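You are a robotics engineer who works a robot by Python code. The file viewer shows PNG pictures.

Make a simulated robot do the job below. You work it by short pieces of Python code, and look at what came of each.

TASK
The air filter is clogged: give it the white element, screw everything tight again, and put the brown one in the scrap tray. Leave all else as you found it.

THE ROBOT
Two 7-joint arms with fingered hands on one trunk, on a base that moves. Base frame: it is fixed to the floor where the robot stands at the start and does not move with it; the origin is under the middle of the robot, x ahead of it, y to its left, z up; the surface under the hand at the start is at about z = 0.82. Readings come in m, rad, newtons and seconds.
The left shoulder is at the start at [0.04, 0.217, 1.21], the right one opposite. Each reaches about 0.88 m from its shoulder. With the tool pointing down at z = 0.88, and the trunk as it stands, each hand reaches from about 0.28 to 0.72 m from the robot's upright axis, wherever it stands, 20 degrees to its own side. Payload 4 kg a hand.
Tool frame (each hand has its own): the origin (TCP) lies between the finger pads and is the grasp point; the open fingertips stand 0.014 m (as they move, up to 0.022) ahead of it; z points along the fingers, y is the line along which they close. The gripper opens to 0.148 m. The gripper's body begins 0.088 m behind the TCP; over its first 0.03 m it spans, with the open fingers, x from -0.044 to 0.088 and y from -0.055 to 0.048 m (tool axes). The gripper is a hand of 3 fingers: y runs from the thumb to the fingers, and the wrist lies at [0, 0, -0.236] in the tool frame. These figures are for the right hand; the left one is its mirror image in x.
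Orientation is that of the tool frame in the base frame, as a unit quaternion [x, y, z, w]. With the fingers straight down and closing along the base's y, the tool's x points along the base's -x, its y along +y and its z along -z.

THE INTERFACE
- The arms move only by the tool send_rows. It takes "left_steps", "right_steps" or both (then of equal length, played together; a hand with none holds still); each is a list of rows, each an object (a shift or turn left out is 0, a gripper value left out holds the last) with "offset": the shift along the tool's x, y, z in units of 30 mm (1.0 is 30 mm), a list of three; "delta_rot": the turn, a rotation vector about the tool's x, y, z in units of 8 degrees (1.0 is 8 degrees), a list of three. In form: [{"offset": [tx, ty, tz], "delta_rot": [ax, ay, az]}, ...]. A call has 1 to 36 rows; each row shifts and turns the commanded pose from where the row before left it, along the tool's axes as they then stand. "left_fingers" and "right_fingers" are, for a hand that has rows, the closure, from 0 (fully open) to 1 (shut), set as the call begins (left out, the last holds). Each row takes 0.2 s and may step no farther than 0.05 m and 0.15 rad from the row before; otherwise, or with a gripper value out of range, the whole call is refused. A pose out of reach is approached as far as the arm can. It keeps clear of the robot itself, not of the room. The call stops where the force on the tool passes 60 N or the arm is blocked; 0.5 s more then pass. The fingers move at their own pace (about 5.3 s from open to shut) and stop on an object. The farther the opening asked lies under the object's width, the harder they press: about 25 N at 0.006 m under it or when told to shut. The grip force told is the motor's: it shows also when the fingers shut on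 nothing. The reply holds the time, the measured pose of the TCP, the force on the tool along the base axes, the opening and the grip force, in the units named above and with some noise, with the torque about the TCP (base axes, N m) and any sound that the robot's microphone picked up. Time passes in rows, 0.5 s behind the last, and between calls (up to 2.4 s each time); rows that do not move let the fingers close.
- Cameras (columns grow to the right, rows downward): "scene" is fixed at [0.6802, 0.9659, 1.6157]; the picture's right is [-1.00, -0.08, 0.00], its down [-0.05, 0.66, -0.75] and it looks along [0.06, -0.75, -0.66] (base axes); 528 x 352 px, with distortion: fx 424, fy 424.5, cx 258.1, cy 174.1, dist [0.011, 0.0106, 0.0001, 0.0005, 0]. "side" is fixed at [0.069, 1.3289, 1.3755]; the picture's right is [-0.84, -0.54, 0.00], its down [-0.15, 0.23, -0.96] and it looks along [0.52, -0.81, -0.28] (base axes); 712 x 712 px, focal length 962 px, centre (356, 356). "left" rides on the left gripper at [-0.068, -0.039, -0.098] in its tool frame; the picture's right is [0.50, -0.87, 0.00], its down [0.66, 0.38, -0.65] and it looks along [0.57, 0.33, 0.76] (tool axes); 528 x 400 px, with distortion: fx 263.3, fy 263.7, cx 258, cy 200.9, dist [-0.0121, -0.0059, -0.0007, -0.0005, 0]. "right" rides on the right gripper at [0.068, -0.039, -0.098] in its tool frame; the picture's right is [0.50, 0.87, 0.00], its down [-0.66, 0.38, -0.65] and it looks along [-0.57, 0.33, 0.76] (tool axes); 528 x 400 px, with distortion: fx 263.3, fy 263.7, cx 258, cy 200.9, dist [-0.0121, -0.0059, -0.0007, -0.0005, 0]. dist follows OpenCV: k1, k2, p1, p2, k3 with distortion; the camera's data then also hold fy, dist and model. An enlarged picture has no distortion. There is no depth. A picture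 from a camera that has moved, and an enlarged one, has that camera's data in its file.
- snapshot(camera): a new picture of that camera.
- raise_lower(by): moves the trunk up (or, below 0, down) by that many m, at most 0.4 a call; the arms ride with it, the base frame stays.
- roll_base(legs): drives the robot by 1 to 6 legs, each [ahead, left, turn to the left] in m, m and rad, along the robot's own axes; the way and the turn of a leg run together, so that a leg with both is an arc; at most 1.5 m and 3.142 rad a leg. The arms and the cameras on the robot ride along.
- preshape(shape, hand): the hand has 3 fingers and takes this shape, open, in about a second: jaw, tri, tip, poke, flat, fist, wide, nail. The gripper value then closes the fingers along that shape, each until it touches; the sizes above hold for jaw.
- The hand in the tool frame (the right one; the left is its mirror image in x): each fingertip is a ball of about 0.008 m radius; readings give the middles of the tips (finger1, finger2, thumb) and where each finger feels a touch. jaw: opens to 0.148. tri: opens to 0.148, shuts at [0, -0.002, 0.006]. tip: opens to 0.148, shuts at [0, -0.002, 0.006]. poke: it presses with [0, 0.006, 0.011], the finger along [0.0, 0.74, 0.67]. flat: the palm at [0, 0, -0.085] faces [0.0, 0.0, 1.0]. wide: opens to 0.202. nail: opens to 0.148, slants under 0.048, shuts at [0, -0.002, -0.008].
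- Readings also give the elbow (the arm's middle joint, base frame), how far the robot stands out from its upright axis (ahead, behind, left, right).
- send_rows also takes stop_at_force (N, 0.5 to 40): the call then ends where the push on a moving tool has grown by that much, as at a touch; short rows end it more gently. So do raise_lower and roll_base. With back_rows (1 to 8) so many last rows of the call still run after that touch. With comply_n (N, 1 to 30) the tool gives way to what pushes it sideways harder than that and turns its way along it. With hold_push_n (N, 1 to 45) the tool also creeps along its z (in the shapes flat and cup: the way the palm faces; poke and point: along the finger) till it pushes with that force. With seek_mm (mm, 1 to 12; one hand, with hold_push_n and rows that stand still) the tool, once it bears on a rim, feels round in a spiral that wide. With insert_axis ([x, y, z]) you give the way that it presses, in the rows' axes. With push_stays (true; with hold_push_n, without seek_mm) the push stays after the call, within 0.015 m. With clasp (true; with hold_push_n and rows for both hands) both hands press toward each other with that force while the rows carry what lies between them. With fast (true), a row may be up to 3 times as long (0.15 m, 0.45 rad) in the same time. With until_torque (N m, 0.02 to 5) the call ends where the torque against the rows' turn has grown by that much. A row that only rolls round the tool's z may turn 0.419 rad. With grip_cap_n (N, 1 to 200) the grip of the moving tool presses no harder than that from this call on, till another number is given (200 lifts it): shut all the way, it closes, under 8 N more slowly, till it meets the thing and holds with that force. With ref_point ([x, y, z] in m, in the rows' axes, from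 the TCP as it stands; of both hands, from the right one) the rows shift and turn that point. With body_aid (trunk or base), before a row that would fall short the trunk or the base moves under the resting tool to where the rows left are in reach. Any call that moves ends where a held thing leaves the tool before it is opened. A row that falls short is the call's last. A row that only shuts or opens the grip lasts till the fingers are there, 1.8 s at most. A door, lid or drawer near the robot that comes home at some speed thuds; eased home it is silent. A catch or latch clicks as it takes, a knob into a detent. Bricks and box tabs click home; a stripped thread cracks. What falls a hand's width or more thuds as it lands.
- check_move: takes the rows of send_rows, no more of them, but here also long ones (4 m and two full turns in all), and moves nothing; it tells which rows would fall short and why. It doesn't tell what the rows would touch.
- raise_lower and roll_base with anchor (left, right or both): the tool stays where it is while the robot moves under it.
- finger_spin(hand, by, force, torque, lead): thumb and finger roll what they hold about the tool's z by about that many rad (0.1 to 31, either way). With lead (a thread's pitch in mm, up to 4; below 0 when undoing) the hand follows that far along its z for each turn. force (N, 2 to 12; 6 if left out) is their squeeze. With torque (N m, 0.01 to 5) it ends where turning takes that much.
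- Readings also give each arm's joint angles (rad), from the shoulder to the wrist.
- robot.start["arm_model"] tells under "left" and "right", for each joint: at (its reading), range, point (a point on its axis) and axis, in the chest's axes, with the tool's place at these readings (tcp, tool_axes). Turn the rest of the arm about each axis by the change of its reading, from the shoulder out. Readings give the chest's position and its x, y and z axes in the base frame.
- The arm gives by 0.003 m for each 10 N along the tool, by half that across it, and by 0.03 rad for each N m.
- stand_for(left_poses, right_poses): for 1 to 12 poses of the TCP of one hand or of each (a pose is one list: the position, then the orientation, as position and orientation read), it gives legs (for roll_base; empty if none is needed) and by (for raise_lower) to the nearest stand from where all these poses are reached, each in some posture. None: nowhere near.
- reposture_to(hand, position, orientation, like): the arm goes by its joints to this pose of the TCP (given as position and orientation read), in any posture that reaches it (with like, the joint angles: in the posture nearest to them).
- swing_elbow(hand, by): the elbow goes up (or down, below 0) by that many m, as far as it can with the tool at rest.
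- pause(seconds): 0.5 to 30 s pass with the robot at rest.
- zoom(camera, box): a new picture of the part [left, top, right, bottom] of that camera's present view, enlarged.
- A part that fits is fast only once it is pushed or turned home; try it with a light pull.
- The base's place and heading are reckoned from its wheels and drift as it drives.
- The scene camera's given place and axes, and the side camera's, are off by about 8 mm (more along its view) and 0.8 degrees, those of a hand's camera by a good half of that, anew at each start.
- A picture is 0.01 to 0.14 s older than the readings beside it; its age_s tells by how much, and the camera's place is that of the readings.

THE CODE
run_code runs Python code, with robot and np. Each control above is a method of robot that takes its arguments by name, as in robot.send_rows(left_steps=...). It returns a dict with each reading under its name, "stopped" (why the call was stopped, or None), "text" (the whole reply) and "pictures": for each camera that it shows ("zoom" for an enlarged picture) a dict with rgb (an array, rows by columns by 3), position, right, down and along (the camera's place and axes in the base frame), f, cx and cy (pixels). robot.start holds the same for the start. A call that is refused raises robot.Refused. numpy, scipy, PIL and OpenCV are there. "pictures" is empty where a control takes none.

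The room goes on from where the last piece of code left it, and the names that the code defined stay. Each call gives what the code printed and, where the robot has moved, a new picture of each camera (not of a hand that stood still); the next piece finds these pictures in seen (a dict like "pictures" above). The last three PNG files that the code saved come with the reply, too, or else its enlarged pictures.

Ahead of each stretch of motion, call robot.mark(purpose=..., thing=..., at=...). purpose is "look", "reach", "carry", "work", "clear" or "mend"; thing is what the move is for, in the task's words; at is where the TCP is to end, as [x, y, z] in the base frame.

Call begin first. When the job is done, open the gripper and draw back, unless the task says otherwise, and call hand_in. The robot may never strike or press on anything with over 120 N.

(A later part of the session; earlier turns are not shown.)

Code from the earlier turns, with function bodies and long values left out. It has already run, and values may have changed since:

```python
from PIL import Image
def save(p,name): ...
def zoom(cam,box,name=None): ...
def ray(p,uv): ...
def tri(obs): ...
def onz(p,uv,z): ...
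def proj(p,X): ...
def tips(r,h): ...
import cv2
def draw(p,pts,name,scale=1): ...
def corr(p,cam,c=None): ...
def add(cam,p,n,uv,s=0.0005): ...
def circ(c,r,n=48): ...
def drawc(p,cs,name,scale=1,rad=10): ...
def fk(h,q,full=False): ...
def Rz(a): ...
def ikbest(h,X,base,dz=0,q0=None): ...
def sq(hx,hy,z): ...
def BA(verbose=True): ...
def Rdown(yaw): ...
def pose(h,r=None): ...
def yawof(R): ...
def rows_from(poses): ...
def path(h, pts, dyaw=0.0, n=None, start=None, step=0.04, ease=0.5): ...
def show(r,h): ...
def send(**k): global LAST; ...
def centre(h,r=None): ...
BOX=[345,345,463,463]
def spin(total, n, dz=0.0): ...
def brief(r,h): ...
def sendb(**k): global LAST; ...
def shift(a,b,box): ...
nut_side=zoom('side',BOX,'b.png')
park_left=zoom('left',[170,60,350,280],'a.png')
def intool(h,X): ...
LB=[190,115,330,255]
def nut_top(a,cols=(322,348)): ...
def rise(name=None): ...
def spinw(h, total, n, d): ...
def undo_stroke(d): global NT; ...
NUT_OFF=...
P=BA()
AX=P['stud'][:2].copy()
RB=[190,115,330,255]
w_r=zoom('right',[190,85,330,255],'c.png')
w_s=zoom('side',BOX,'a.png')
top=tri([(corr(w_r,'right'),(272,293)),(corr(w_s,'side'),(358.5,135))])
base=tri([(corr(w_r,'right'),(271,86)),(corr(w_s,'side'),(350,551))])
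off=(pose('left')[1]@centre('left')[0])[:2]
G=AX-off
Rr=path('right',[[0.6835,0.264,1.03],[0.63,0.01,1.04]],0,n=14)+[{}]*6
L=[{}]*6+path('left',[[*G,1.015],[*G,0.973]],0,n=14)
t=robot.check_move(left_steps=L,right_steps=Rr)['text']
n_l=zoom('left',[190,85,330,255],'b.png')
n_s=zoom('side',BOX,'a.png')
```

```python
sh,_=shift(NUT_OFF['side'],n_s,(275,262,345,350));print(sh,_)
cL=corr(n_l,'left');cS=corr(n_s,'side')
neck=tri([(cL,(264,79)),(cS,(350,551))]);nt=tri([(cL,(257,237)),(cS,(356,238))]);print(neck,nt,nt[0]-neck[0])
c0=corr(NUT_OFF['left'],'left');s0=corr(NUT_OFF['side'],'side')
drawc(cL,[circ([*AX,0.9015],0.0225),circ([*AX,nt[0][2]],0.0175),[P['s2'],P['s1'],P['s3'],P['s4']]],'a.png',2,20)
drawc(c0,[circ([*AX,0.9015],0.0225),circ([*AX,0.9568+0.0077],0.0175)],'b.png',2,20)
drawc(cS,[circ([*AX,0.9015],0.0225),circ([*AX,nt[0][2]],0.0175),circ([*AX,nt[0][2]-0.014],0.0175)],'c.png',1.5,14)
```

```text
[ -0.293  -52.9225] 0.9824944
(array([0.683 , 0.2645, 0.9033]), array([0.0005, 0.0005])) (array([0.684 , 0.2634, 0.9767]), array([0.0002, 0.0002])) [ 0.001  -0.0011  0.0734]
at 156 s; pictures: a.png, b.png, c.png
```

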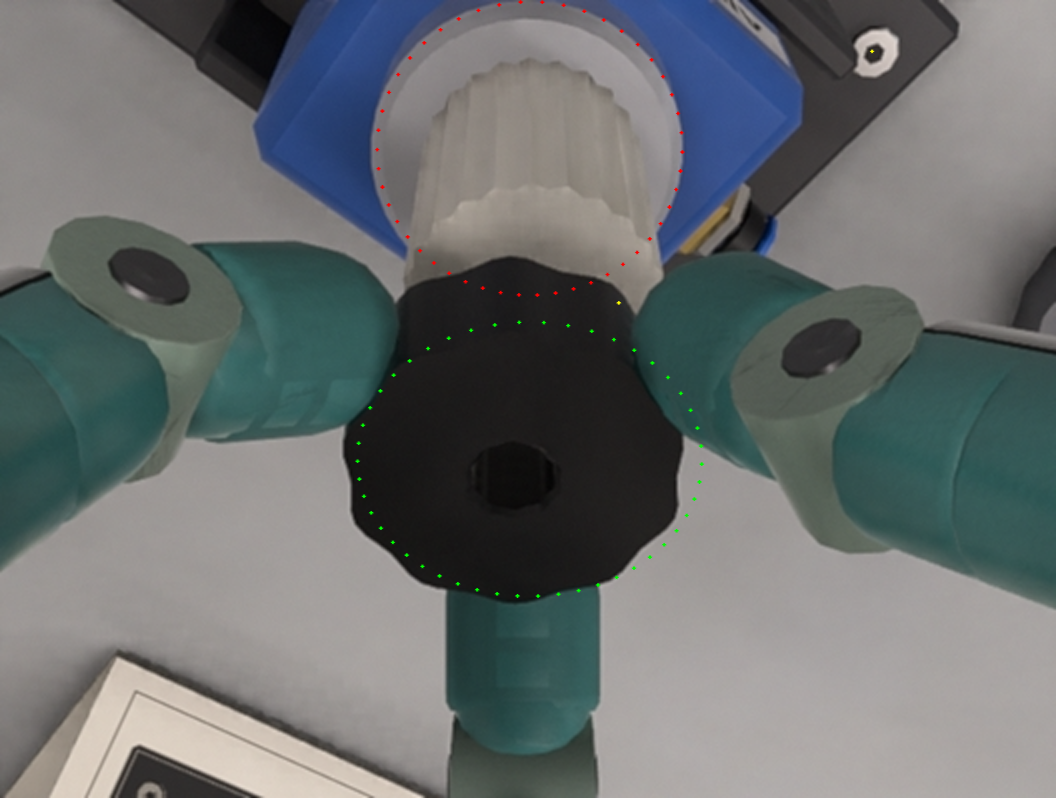

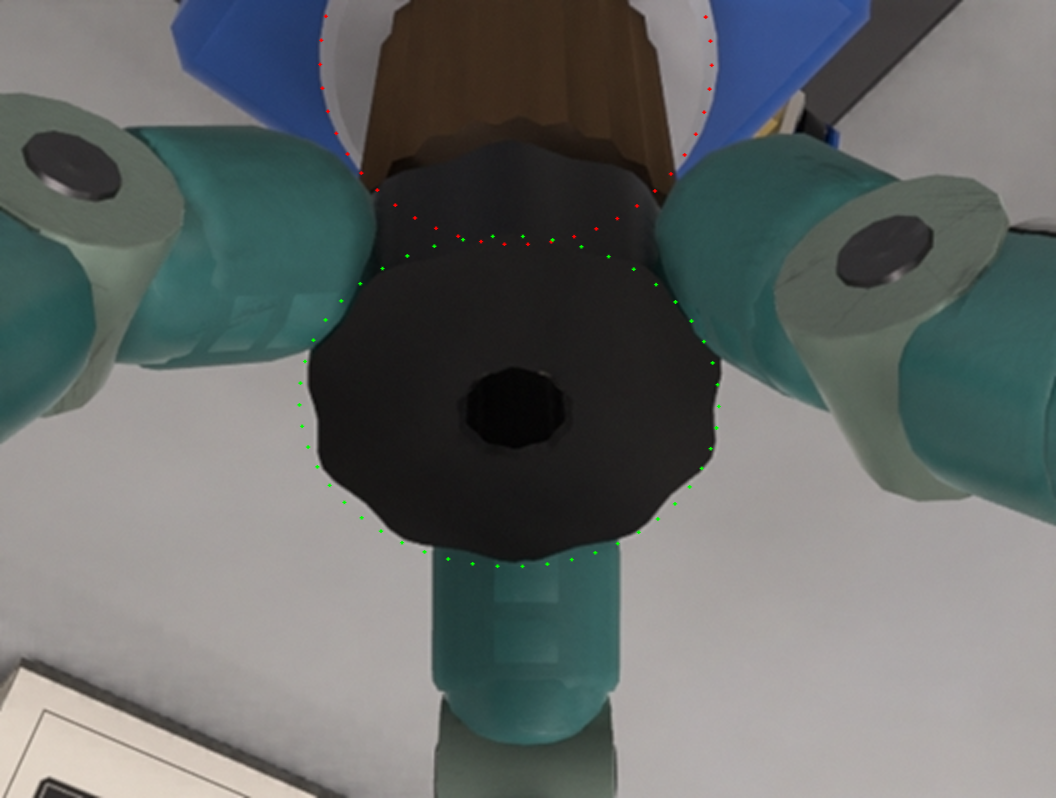

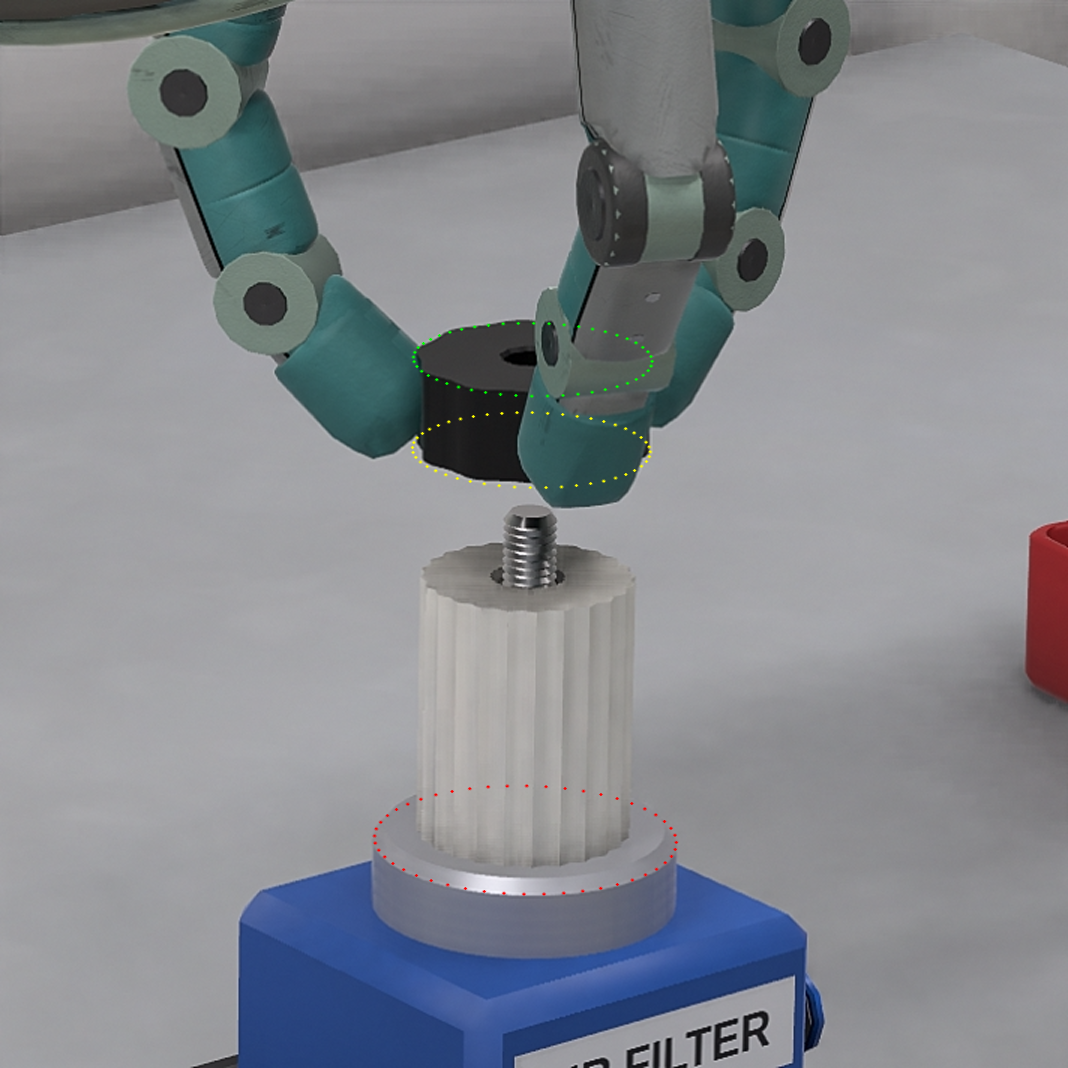

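```python
r=sendb(left_steps=spinw('left',0,2,[-0.0007,0.0015,-0.005])+spinw('left',0,8,[0,0,-0.013]),stop_at_force=3)
print('rise',rise('a.png'),centre('left'));zoom('left',LB,'b.png');
```

```text
t 158.6 [0.6829 0.2653 0.9599] yaw -2.288 F [-0.4, -1.2, -0.7] T [0.04, 0.01, 0.0] gap 0.0315 13.6 j7 2.976 stopped in row 10 (left hand): the force on the tool changed by as much as was asked; the commanded pose now lies on the row's line, as far along as the tool got ["stopped in row 10 (left hand): the force on the tool changed by as much as was asked; the commanded pose now lies on the row's line, as far along as the tool got"]
rise 4.913077661459647 (array([-0.0006,  0.0008,  0.0048]), np.float64(0.022390317018306984), array([0.683 , 0.2643, 0.9551]))
at 159 s; pictures: scene, left, side, a.png, b.png
```

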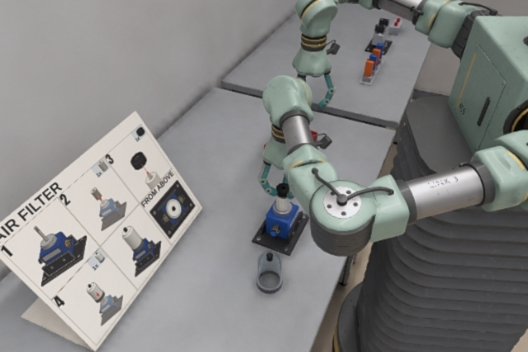

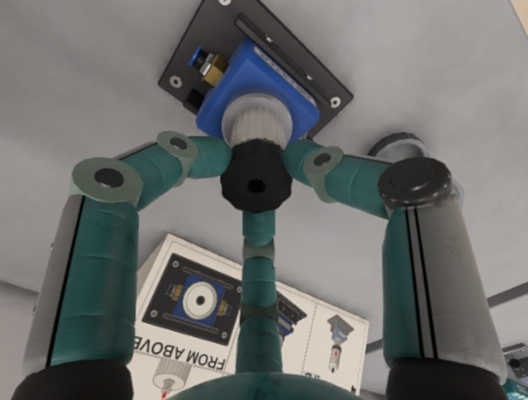

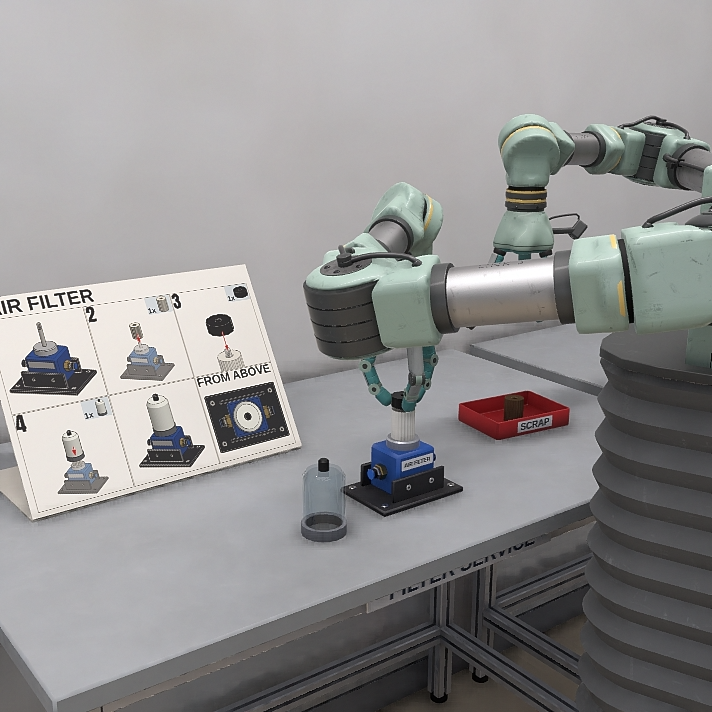

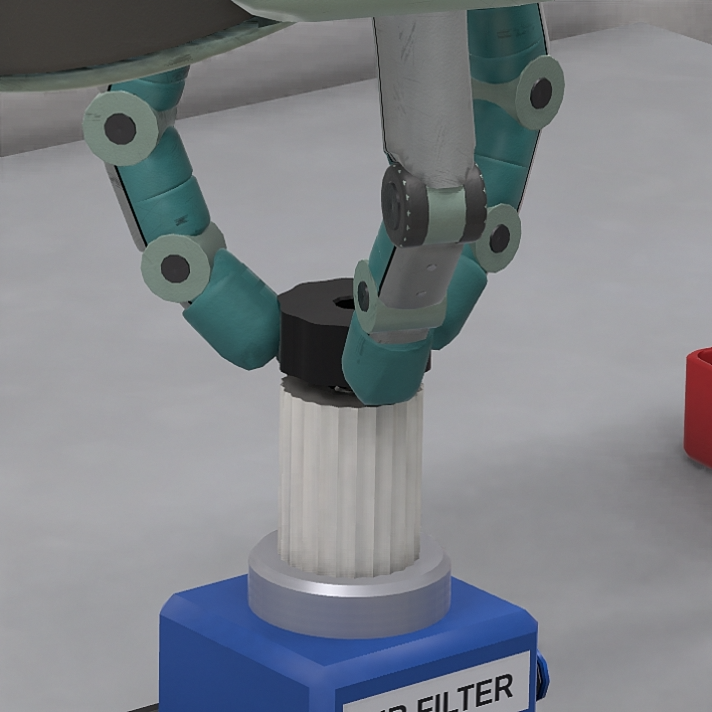

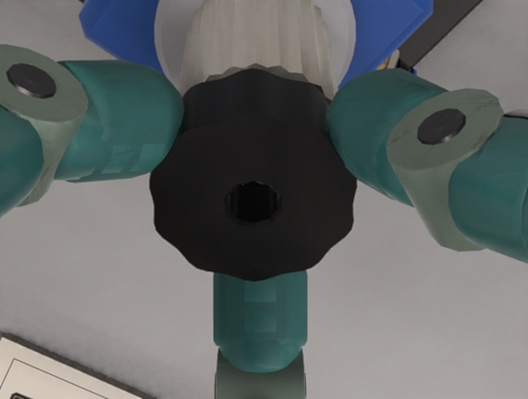

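```python
robot.mark(purpose='work',thing='air filter nut (screw tight)',at=[*AX,0.955])
r=sendb(left_steps=spin(0.3,2,0.0007)+spin(5.6,14,0.0011),hold_push_n=4,until_torque=0.15)
print('rise',rise('a.png'),centre('left'));zoom('left',LB,'b.png');
```

```text
t 163.1 [0.6833 0.2654 0.9585] yaw -1.905 F [-1.3, -2.1, 5.1] T [0.02, 0.01, 0.01] gap 0.0319 16.0 j7 -2.566 None []
rise 3.6658644635902666 (array([-0.0013, -0.    ,  0.0052]), np.float64(0.022523244832450964), array([0.6829, 0.2642, 0.9533]))
at 163 s; pictures: scene, left, side, a.png, b.png
```

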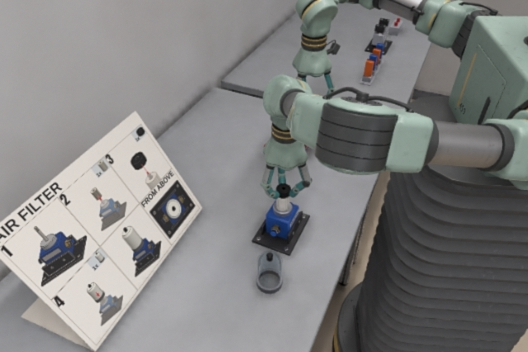

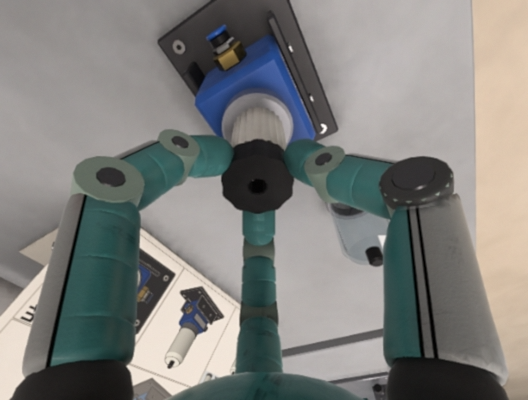

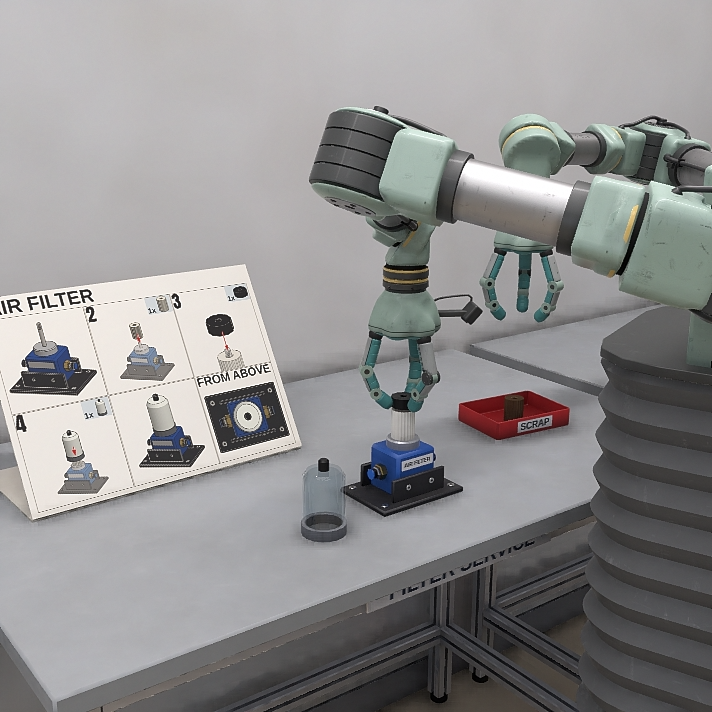

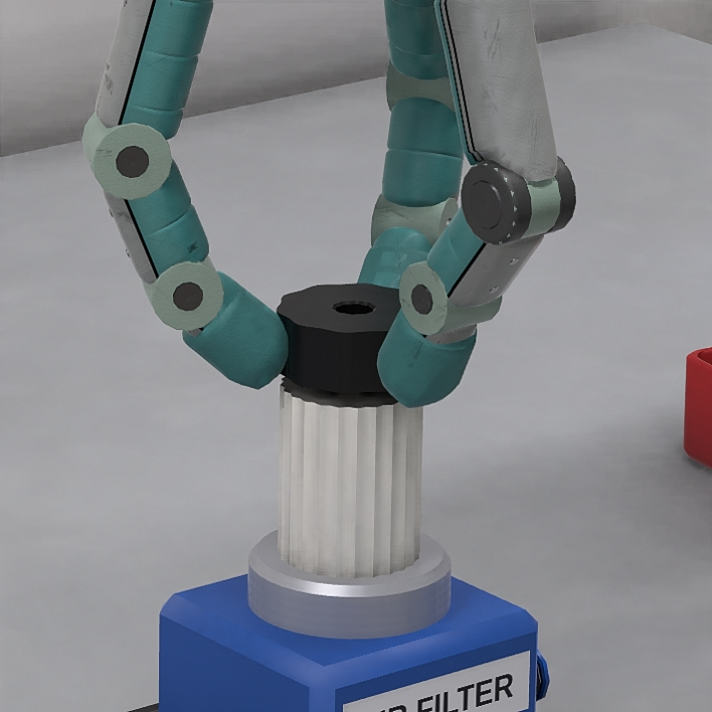

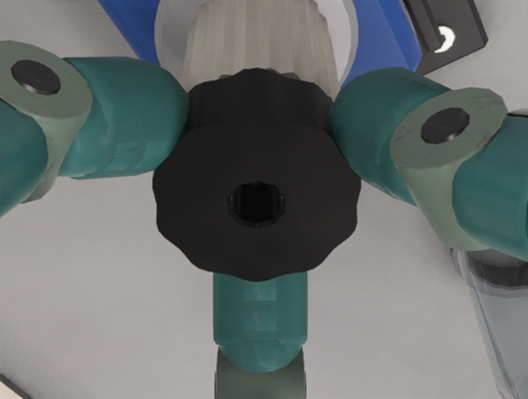

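```python
def regrip_nut(back,h,cap=16):
    r=sendb(left_steps=[{}],left_fingers=0.70)
    assert r['left_finger_gap']>0.040
    d=np.array([*AX,0.9547+h/1000])-pose('left')[0];d[:2]*=0.4;d[2]*=0.8
    r=sendb(left_steps=spinw('left',-back,int(np.ceil(back/0.418)),d))
    r=sendb(left_steps=[{}]*2,left_fingers=1.0,grip_cap_n=cap);print(centre('left'))
    assert r['left_gripper_force']>8
h=3.67
for k in range(2):
    regrip_nut(5.85,h)
    r=sendb(left_steps=spin(5.85,14,0.0015),until_torque=0.15)
    h=rise('a.png');print('rise',h)
    if r['stopped']: break
zoom('left',LB,'b.png');
```

```text
t 165.3 [0.6833 0.2656 0.9585] yaw -1.905 F [-0.46, -0.16, 0.56] T [-0.01, -0.01, 0.0] gap 0.0437 0.0 j7 -2.564 None []
t 168.7 [0.6854 0.2665 0.9566] yaw -2.339 F [0.7, 0.0, -0.2] T [-0.01, 0.0, 0.01] gap 0.0434 0.1 j7 2.978 None []
t 170.0 [0.6842 0.266  0.9554] yaw -2.340 F [-0.59, -0.01, 0.25] T [-0.02, -0.01, -0.08] gap 0.0295 14.4 j7 2.978 None []
(array([-0.0016,  0.0008,  0.0059]), np.float64(0.022232011514255544), array([0.6837, 0.2643, 0.9495]))
t 173.6 [0.6845 0.2654 0.9542] yaw -1.905 F [0.9, -0.1, 0.7] T [-0.01, 0.03, 0.02] gap 0.0292 15.7 j7 -2.56 None []
rise 2.678330672086456
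t 174.7 [0.6841 0.2655 0.9539] yaw -1.905 F [0.34, 0.17, 0.34] T [0.0, 0.01, -0.03] gap 0.0442 0.0 j7 -2.559 None []
t 178.2 [0.6843 0.2663 0.9568] yaw -2.336 F [0.7, 0.5, -0.7] T [0.01, 0.02, 0.03] gap 0.0443 0.1 j7 2.99 None []
t 179.7 [0.6839 0.2665 0.9564] yaw -2.338 F [-0.44, 0.42, 0.24] T [-0.03, 0.03, -0.05] gap 0.0302 11.3 j7 2.988 None []
(array([-0.0011,  0.0012,  0.0055]), np.float64(0.022291032140676233), array([0.6839, 0.2649, 0.9509]))
t 183.2 [0.6831 0.2661 0.9561] yaw -1.906 F [-0.8, -0.2, -0.7] T [-0.04, 0.04, 0.0] gap 0.0297 11.6 j7 -2.564 None []
rise 1.4704978152698305
at 183 s; pictures: scene, side, a.png, b.png
```

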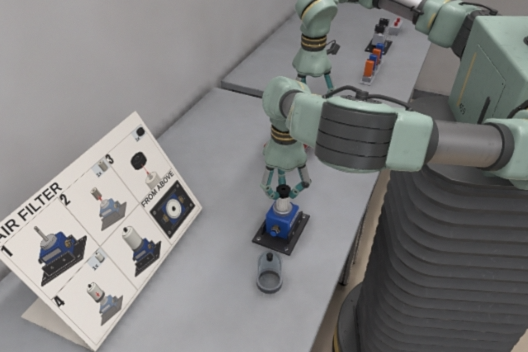

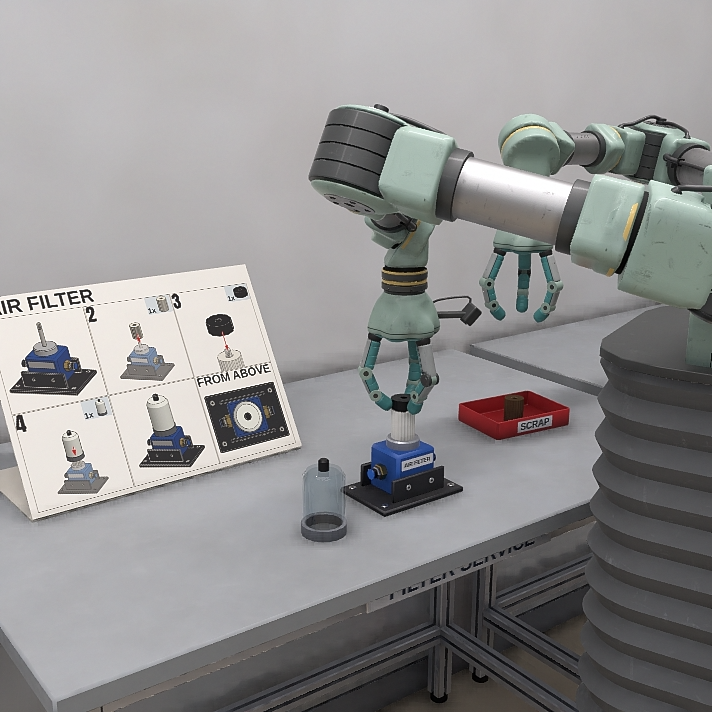

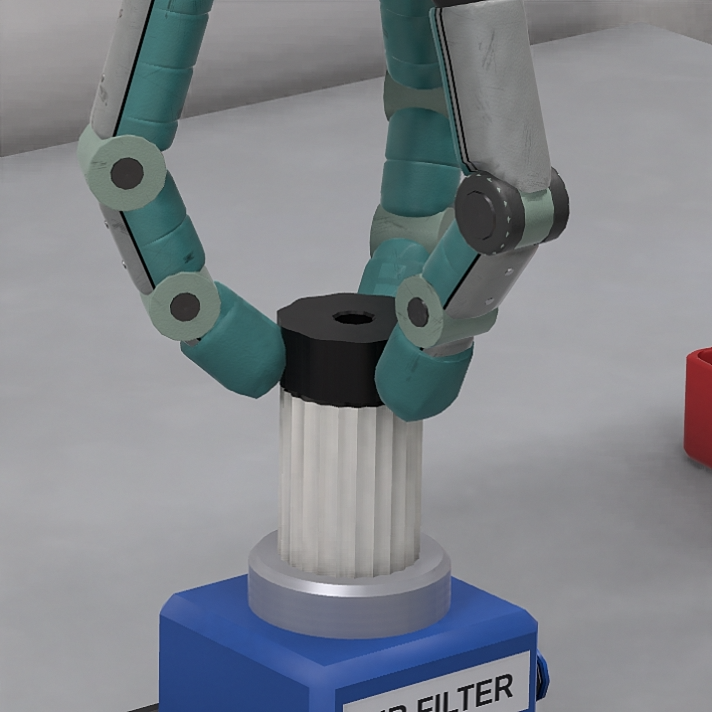

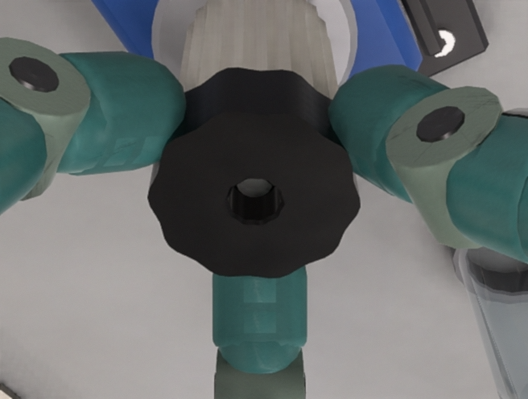

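```python
regrip_nut(5.85,h-0.5)
r=sendb(left_steps=spin(5.85,14,0.0015),until_torque=0.15)
h=rise('a.png');print('rise',h)
if not r['stopped']:
    regrip_nut(3.1,h)
    g0=zoom('left',LB,'b.png')
    r=sendb(left_steps=spin(1.1,4,0.0004)+spin(1.2,15,0.0003),until_torque=0.10)
    h=rise('a.png');print('rise',h)
    g1=zoom('left',LB,'c.png')
```

```text
t 184.3 [0.6834 0.2663 0.9561] yaw -1.907 F [-0.16, 0.12, 0.48] T [0.0, 0.02, -0.01] gap 0.0436 0.0 j7 -2.566 None []
t 187.8 [0.6835 0.2666 0.9564] yaw -2.340 F [-0.2, 1.0, 0.0] T [-0.04, -0.01, -0.04] gap 0.0441 0.1 j7 3.011 None []
t 189.1 [0.6825 0.2671 0.9563] yaw -2.340 F [-0.4, 0.15, 0.0] T [0.02, 0.03, -0.02] gap 0.0295 11.8 j7 3.011 None []
(array([-0.002 ,  0.0019,  0.006 ]), np.float64(0.02257435926176323), array([0.6825, 0.2644, 0.9503]))
t 192.7 [0.6824 0.2677 0.9544] yaw -1.909 F [-2.9, 1.1, 0.6] T [0.0, 0.01, 0.02] gap 0.0285 16.1 j7 -2.557 None []
rise 0.2092598202477501
t 193.8 [0.6833 0.2661 0.9549] yaw -1.905 F [-0.8, 0.72, -0.54] T [0.02, 0.04, -0.01] gap 0.043 0.0 j7 -2.555 None []
t 196.1 [0.6837 0.2663 0.9554] yaw 1.194 F [-0.4, 0.6, 0.3] T [0.04, 0.0, 0.0] gap 0.0431 0.1 j7 0.461 None []
t 197.5 [0.6836 0.2657 0.955 ] yaw 1.191 F [-0.14, -0.74, 0.08] T [-0.04, 0.03, -0.06] gap 0.0285 11.0 j7 0.461 None []
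(array([ 0.0005, -0.0002,  0.0054]), np.float64(0.02231224355220411), array([0.6836, 0.2651, 0.9496]))
t 202.3 [0.6841 0.2638 0.9552] yaw -0.965 F [-1.3, -1.6, -0.4] T [0.02, 0.03, 0.08] gap 0.0282 15.5 j7 -1.635 stopped in row 18 (left hand): the torque grew by the amount asked; the commanded pose is now the measured one ['stopped in row 18 (left hand): the torque grew by the amount asked; the commanded pose is now the measured one']
rise 0.40611765811356365
at 202 s; pictures: scene, left, side, b.png, a.png, c.png
```

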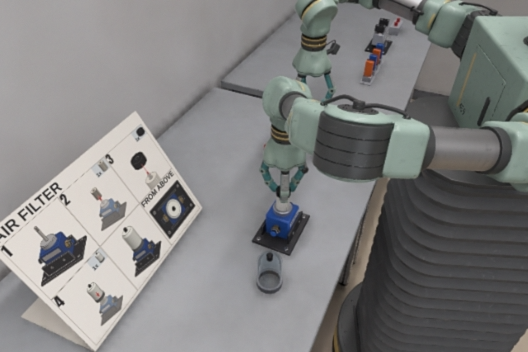

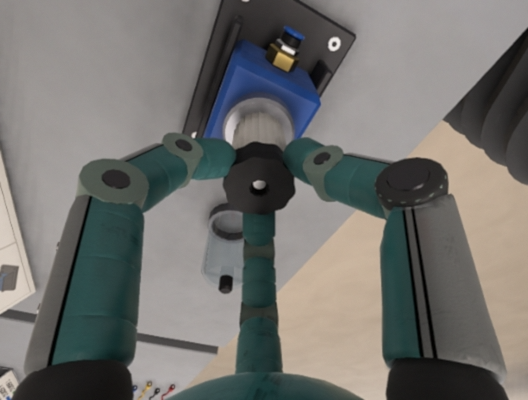

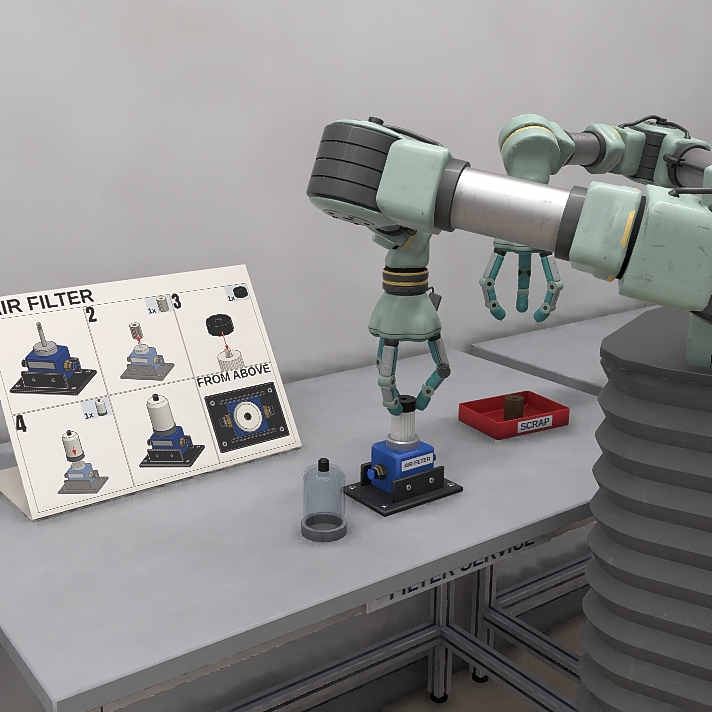

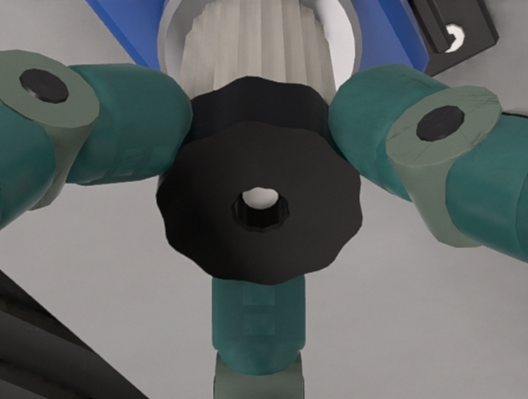

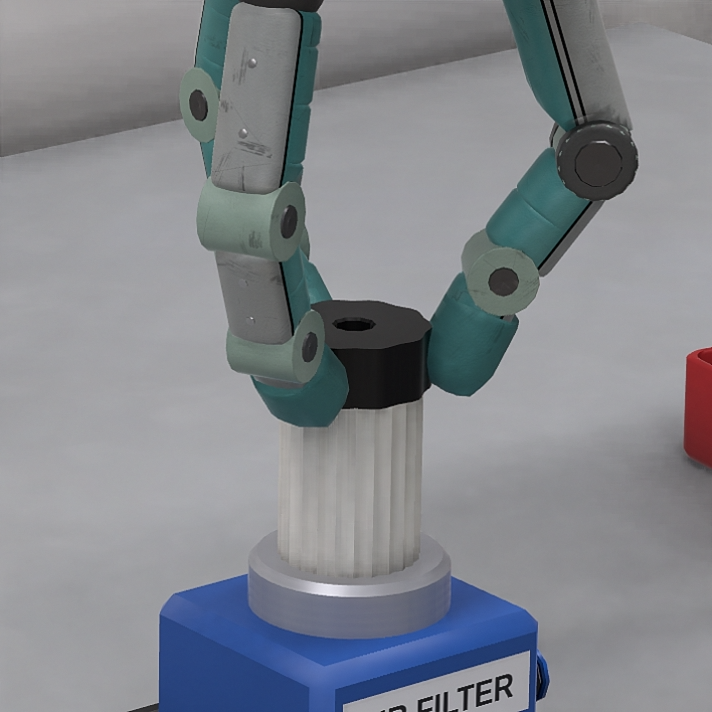

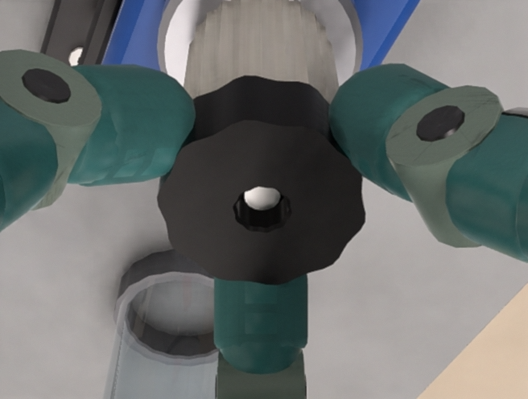

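```python
def lum(a): return np.asarray(a['rgb']).astype(float).mean(2)
def avgzoom(cam,box,n=4):
    zs=[zoom(cam,box) for _ in range(n)];q=dict(zs[0]);q['rgb']=np.mean([np.asarray(z['rgb']).astype(float) for z in zs],0);return q
def backedge(a,c0=336,c1=425):
    g=lum(a);out=[]
    for x in range(c0,c1):
        c=g[285:335,x];thr=(c[:5].mean()+45)/2;k=np.where(c<thr)[0][0];out.append(285+k-1+(c[k-1]-thr)/(c[k-1]-c[k]))
    return np.array(out)
now=avgzoom('side',BOX)
d=backedge(now)-backedge(nut_side);print(d.mean(),d[::5])
print(shift(nut_side,now,(328,312,380,338)))
im=np.vstack([cv2.resize(np.clip(np.asarray(q['rgb'])[285:420,265:445].astype(float)*1.8,0,255).astype('uint8'),None,fx=4,fy=4,interpolation=cv2.INTER_CUBIC) for q in(nut_side,now)])
Image.fromarray(im).save('a.png')
```

```text
0.2155132413776501 [-0.0637 -0.0284  0.2944  0.2587  0.4876  0.7732  0.5424  0.5388 -0.0717 -0.0636 -0.1391 -0.0182  0.6013  0.5974  0.666   0.5522 -0.0443 -0.5683]
(array([0.0753, 0.1231]), np.float32(0.9720106))
at 202 s; pictures: a.png
```

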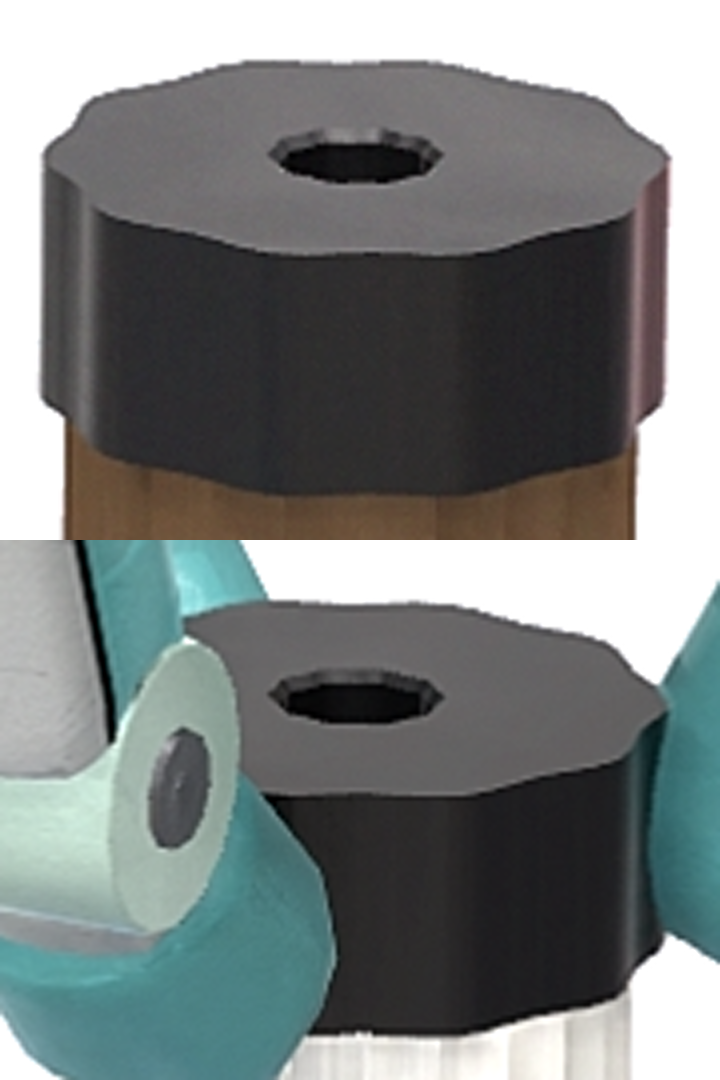

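```python
r=sendb(left_steps=spin(0.08,2),until_torque=0.12)
now2=avgzoom('side',BOX)
print((backedge(now2)-backedge(nut_side)).mean())
im=np.vstack([cv2.resize(np.clip(np.asarray(q['rgb'])[285:420,265:445].astype(float)*1.8,0,255).astype('uint8'),None,fx=4,fy=4,interpolation=cv2.INTER_CUBIC) for q in(now,now2)])
Image.fromarray(im).save('a.png');g2=zoom('left',LB,'b.png')
```

```text
t 203.5 [0.6841 0.2637 0.9552] yaw -1.043 F [-0.5, -1.5, 1.3] T [0.04, 0.03, 0.12] gap 0.0282 16.5 j7 -1.707 None []
0.12377127666708196
at 203 s; pictures: scene, left, side, a.png, b.png
```

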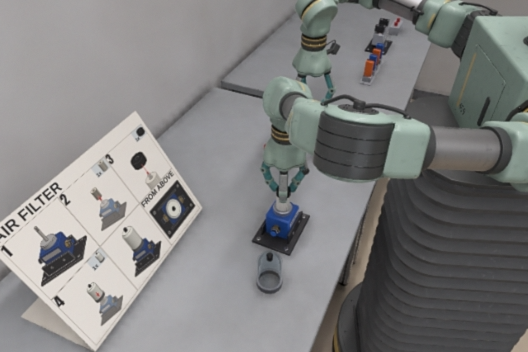

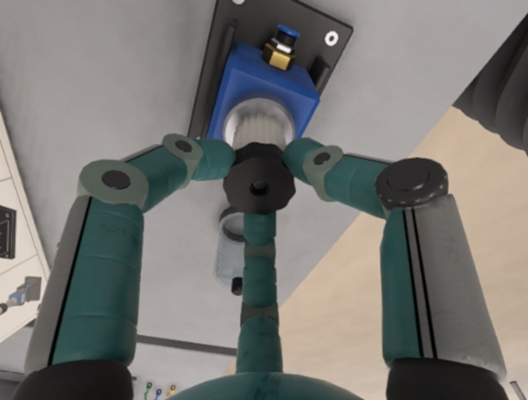

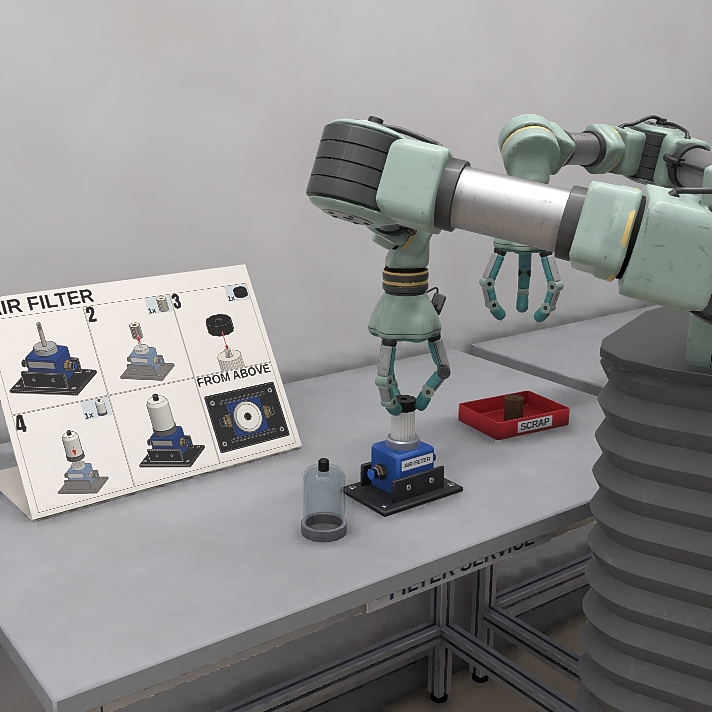

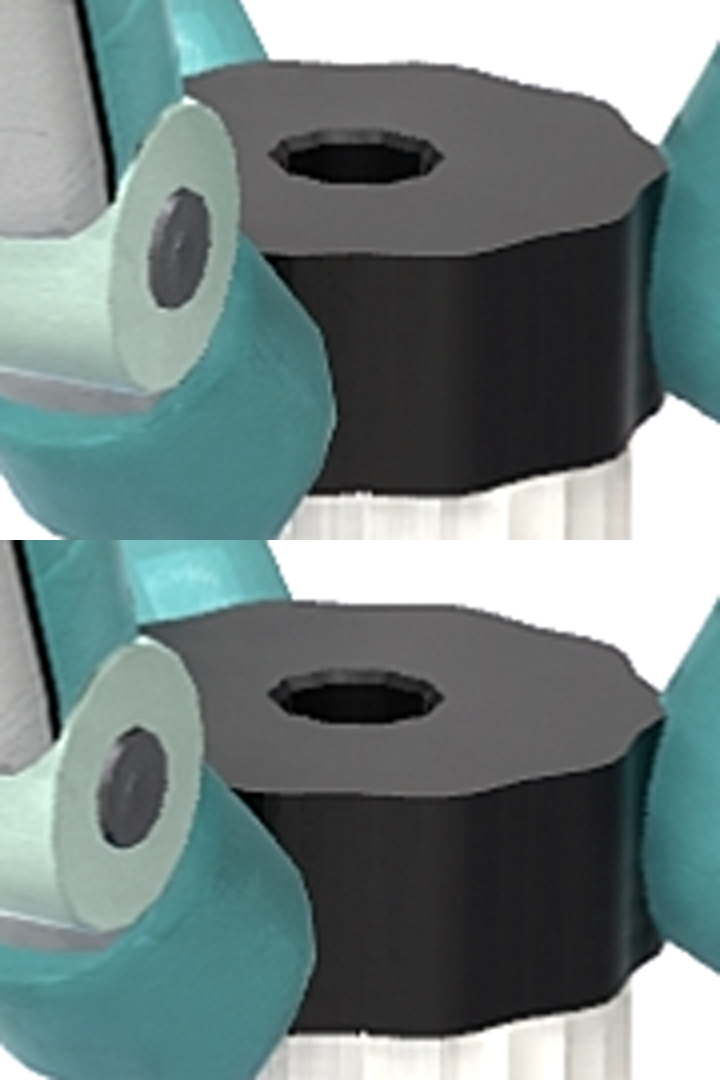

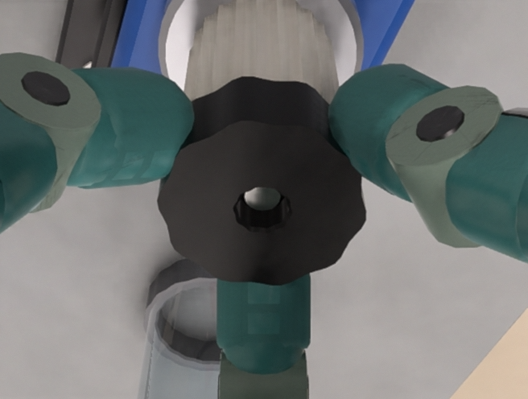

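```python
b_s=zoom('side',[265,440,385,560],'a.png')
g=lum(b_s);m=g[60:260,280:420]<70;ys,xs=np.where(m);print(xs.min()+280,xs.max()+280,ys.min()+60,ys.max()+60)
BK=tri([(corr(park_left,'left'),(260,312)),(corr(b_s,'side'),((xs.min()+xs.max())/2+280,ys.min()+60+9))]);print(BK)
assert np.linalg.norm(BK[0][:2]-[0.7028,0.4235])<0.004
BP=BK[0][:2]
robot.mark(purpose='clear',thing='air filter nut',at=[*AX,1.0])
r=sendb(left_steps=[{}],left_fingers=0.70)
robot.mark(purpose='reach',thing='air filter bowl',at=[*BP,0.876])
r=sendb(left_steps=path('left',[[*AX,1.01],[*BP,1.0],[*BP,0.93]],2.1,n=22),left_fingers=0.50)
b_l=zoom('left',[170,60,350,280]);drawc(corr(b_l,'left'),[[BK[0]],circ([*BP,BK[0][2]-0.021],0.027)],'b.png',2,20)
```

```text
315 381 106 190
(array([0.7049, 0.4211, 0.9186]), array([0.0005, 0.0005]))
t 204.7 [0.6841 0.264  0.9549] yaw -1.043 F [-0.13, -0.46, 0.6] T [0.03, -0.01, 0.01] gap 0.0429 0.0 j7 -1.705 None []
t 209.8 [0.7056 0.4228 0.9309] yaw 1.053 F [-0.2, 0.0, 0.3] T [-0.01, -0.02, -0.01] gap 0.0738 0.0 j7 0.044 None []
at 210 s; pictures: scene, left, side, a.png, b.png
```

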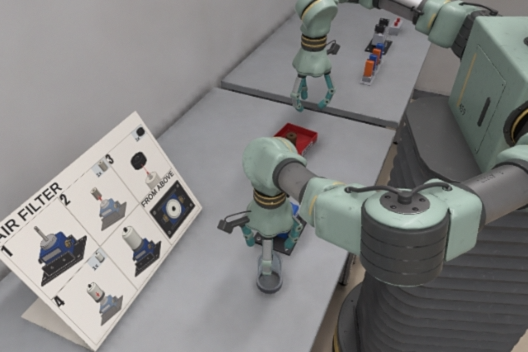

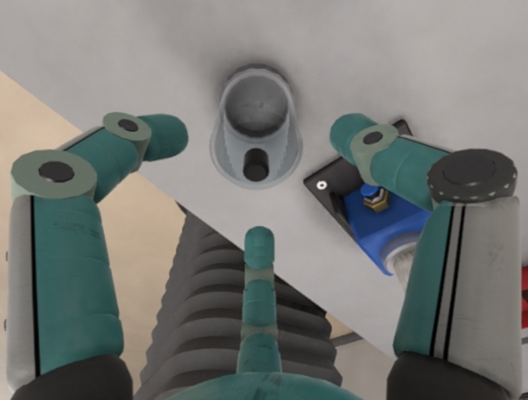

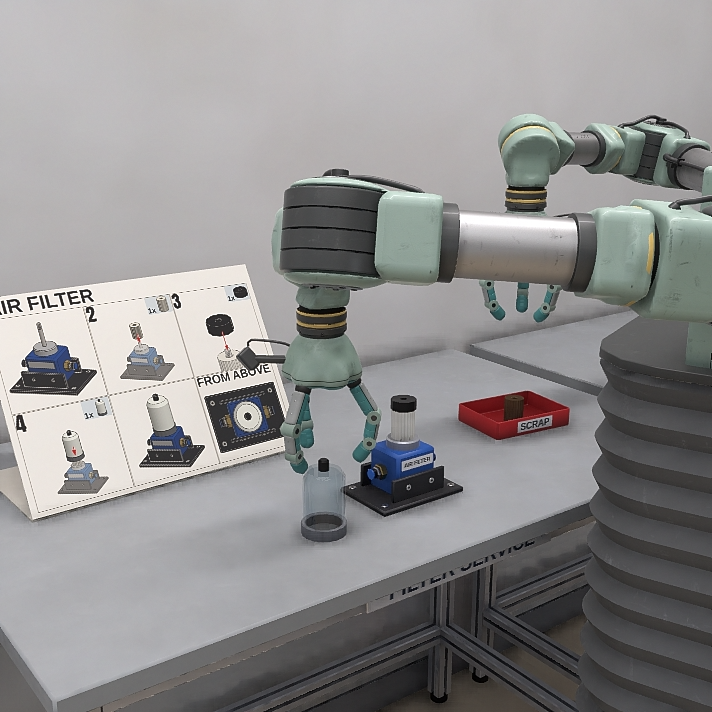

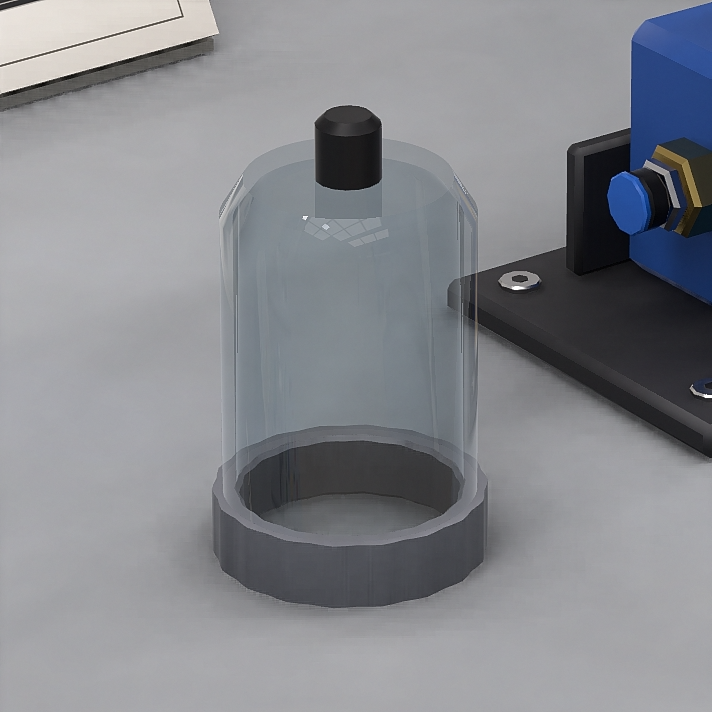

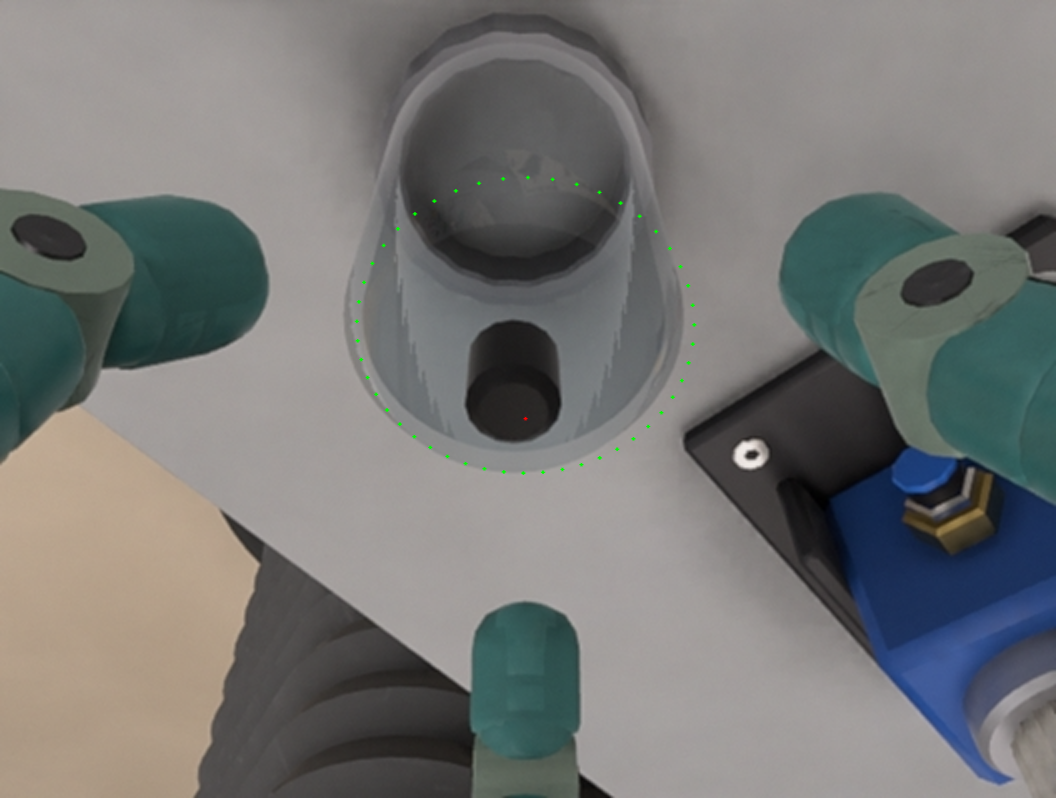

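```python
Bx=tri([(corr(b_l,'left'),(513/2,412/2)),(corr(b_s,'side'),(348,115))]);print(Bx,onz(corr(b_l,'left'),(513/2,412/2),0.9188))
BP=(Bx[0][:2]+onz(corr(b_l,'left'),(513/2,412/2),0.9188)[:2])/2
r=sendb(left_steps=path('left',[[*BP,0.876]],0.55,n=6),left_fingers=0.55)
r=sendb(left_steps=[{}]*3,left_fingers=1.0,grip_cap_n=16);print(centre('left'),r.get('left_touch'))
assert r['left_gripper_force']>8 and 0.045<r['left_finger_gap']<0.055
BL=[170,60,350,290]
bg0=zoom('left',BL,'b.png')
robot.mark(purpose='carry',thing='air filter bowl',at=[*AX,0.952])
y=yawof(pose('left')[1]);dy=3.93-y
G=AX-(Rdown(3.93)@centre('left')[0])[:2];print(G,dy)
r=sendb(left_steps=path('left',[[*BP,1.055],[*G,1.055],[*G,1.025]],dy,n=25))
print(centre('left'),r.get("left joints allow a turn about the tool's z of"))
bg1=zoom('left',BL,'c.png');bs1=zoom('side',[330,300,480,460],'a.png')
```

```text
(array([0.7042, 0.4224, 0.9186]), array([0.0009, 0.0009])) [0.7051 0.4232 0.9188]
t 211.6 [0.7048 0.4229 0.8749] yaw 1.605 F [0.7, 0.2, -1.2] T [-0.03, 0.02, -0.01] gap 0.0657 0.0 j7 0.616 None []
t 213.6 [0.7047 0.423  0.8746] yaw 1.605 F [0.0, 0.0, -0.06] T [-0.01, -0.01, -0.05] gap 0.0483 16.1 j7 0.618 None []
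(array([0.0003, 0.0007, 0.0056]), np.float64(0.03166613692278064), array([0.7041, 0.4227, 0.869 ])) [[-0.0237, 0.0141, 0.0056], [0.0232, 0.0126, 0.0062], [-0.0006, -0.026, 0.005]]
[0.6827 0.265 ] 2.3252606806983547
t 219.8 [0.6826 0.2635 1.0254] yaw -2.353 F [-0.1, -0.6, -0.3] T [-0.02, -0.04, 0.0] gap 0.0488 15.6 j7 3.023 None []
(array([-0.0002,  0.0004,  0.0055]), np.float64(0.03137962398762678), array([0.6827, 0.2631, 1.0199])) [6.109, -0.349]
at 220 s; pictures: scene, left, side, b.png, c.png, a.png
```

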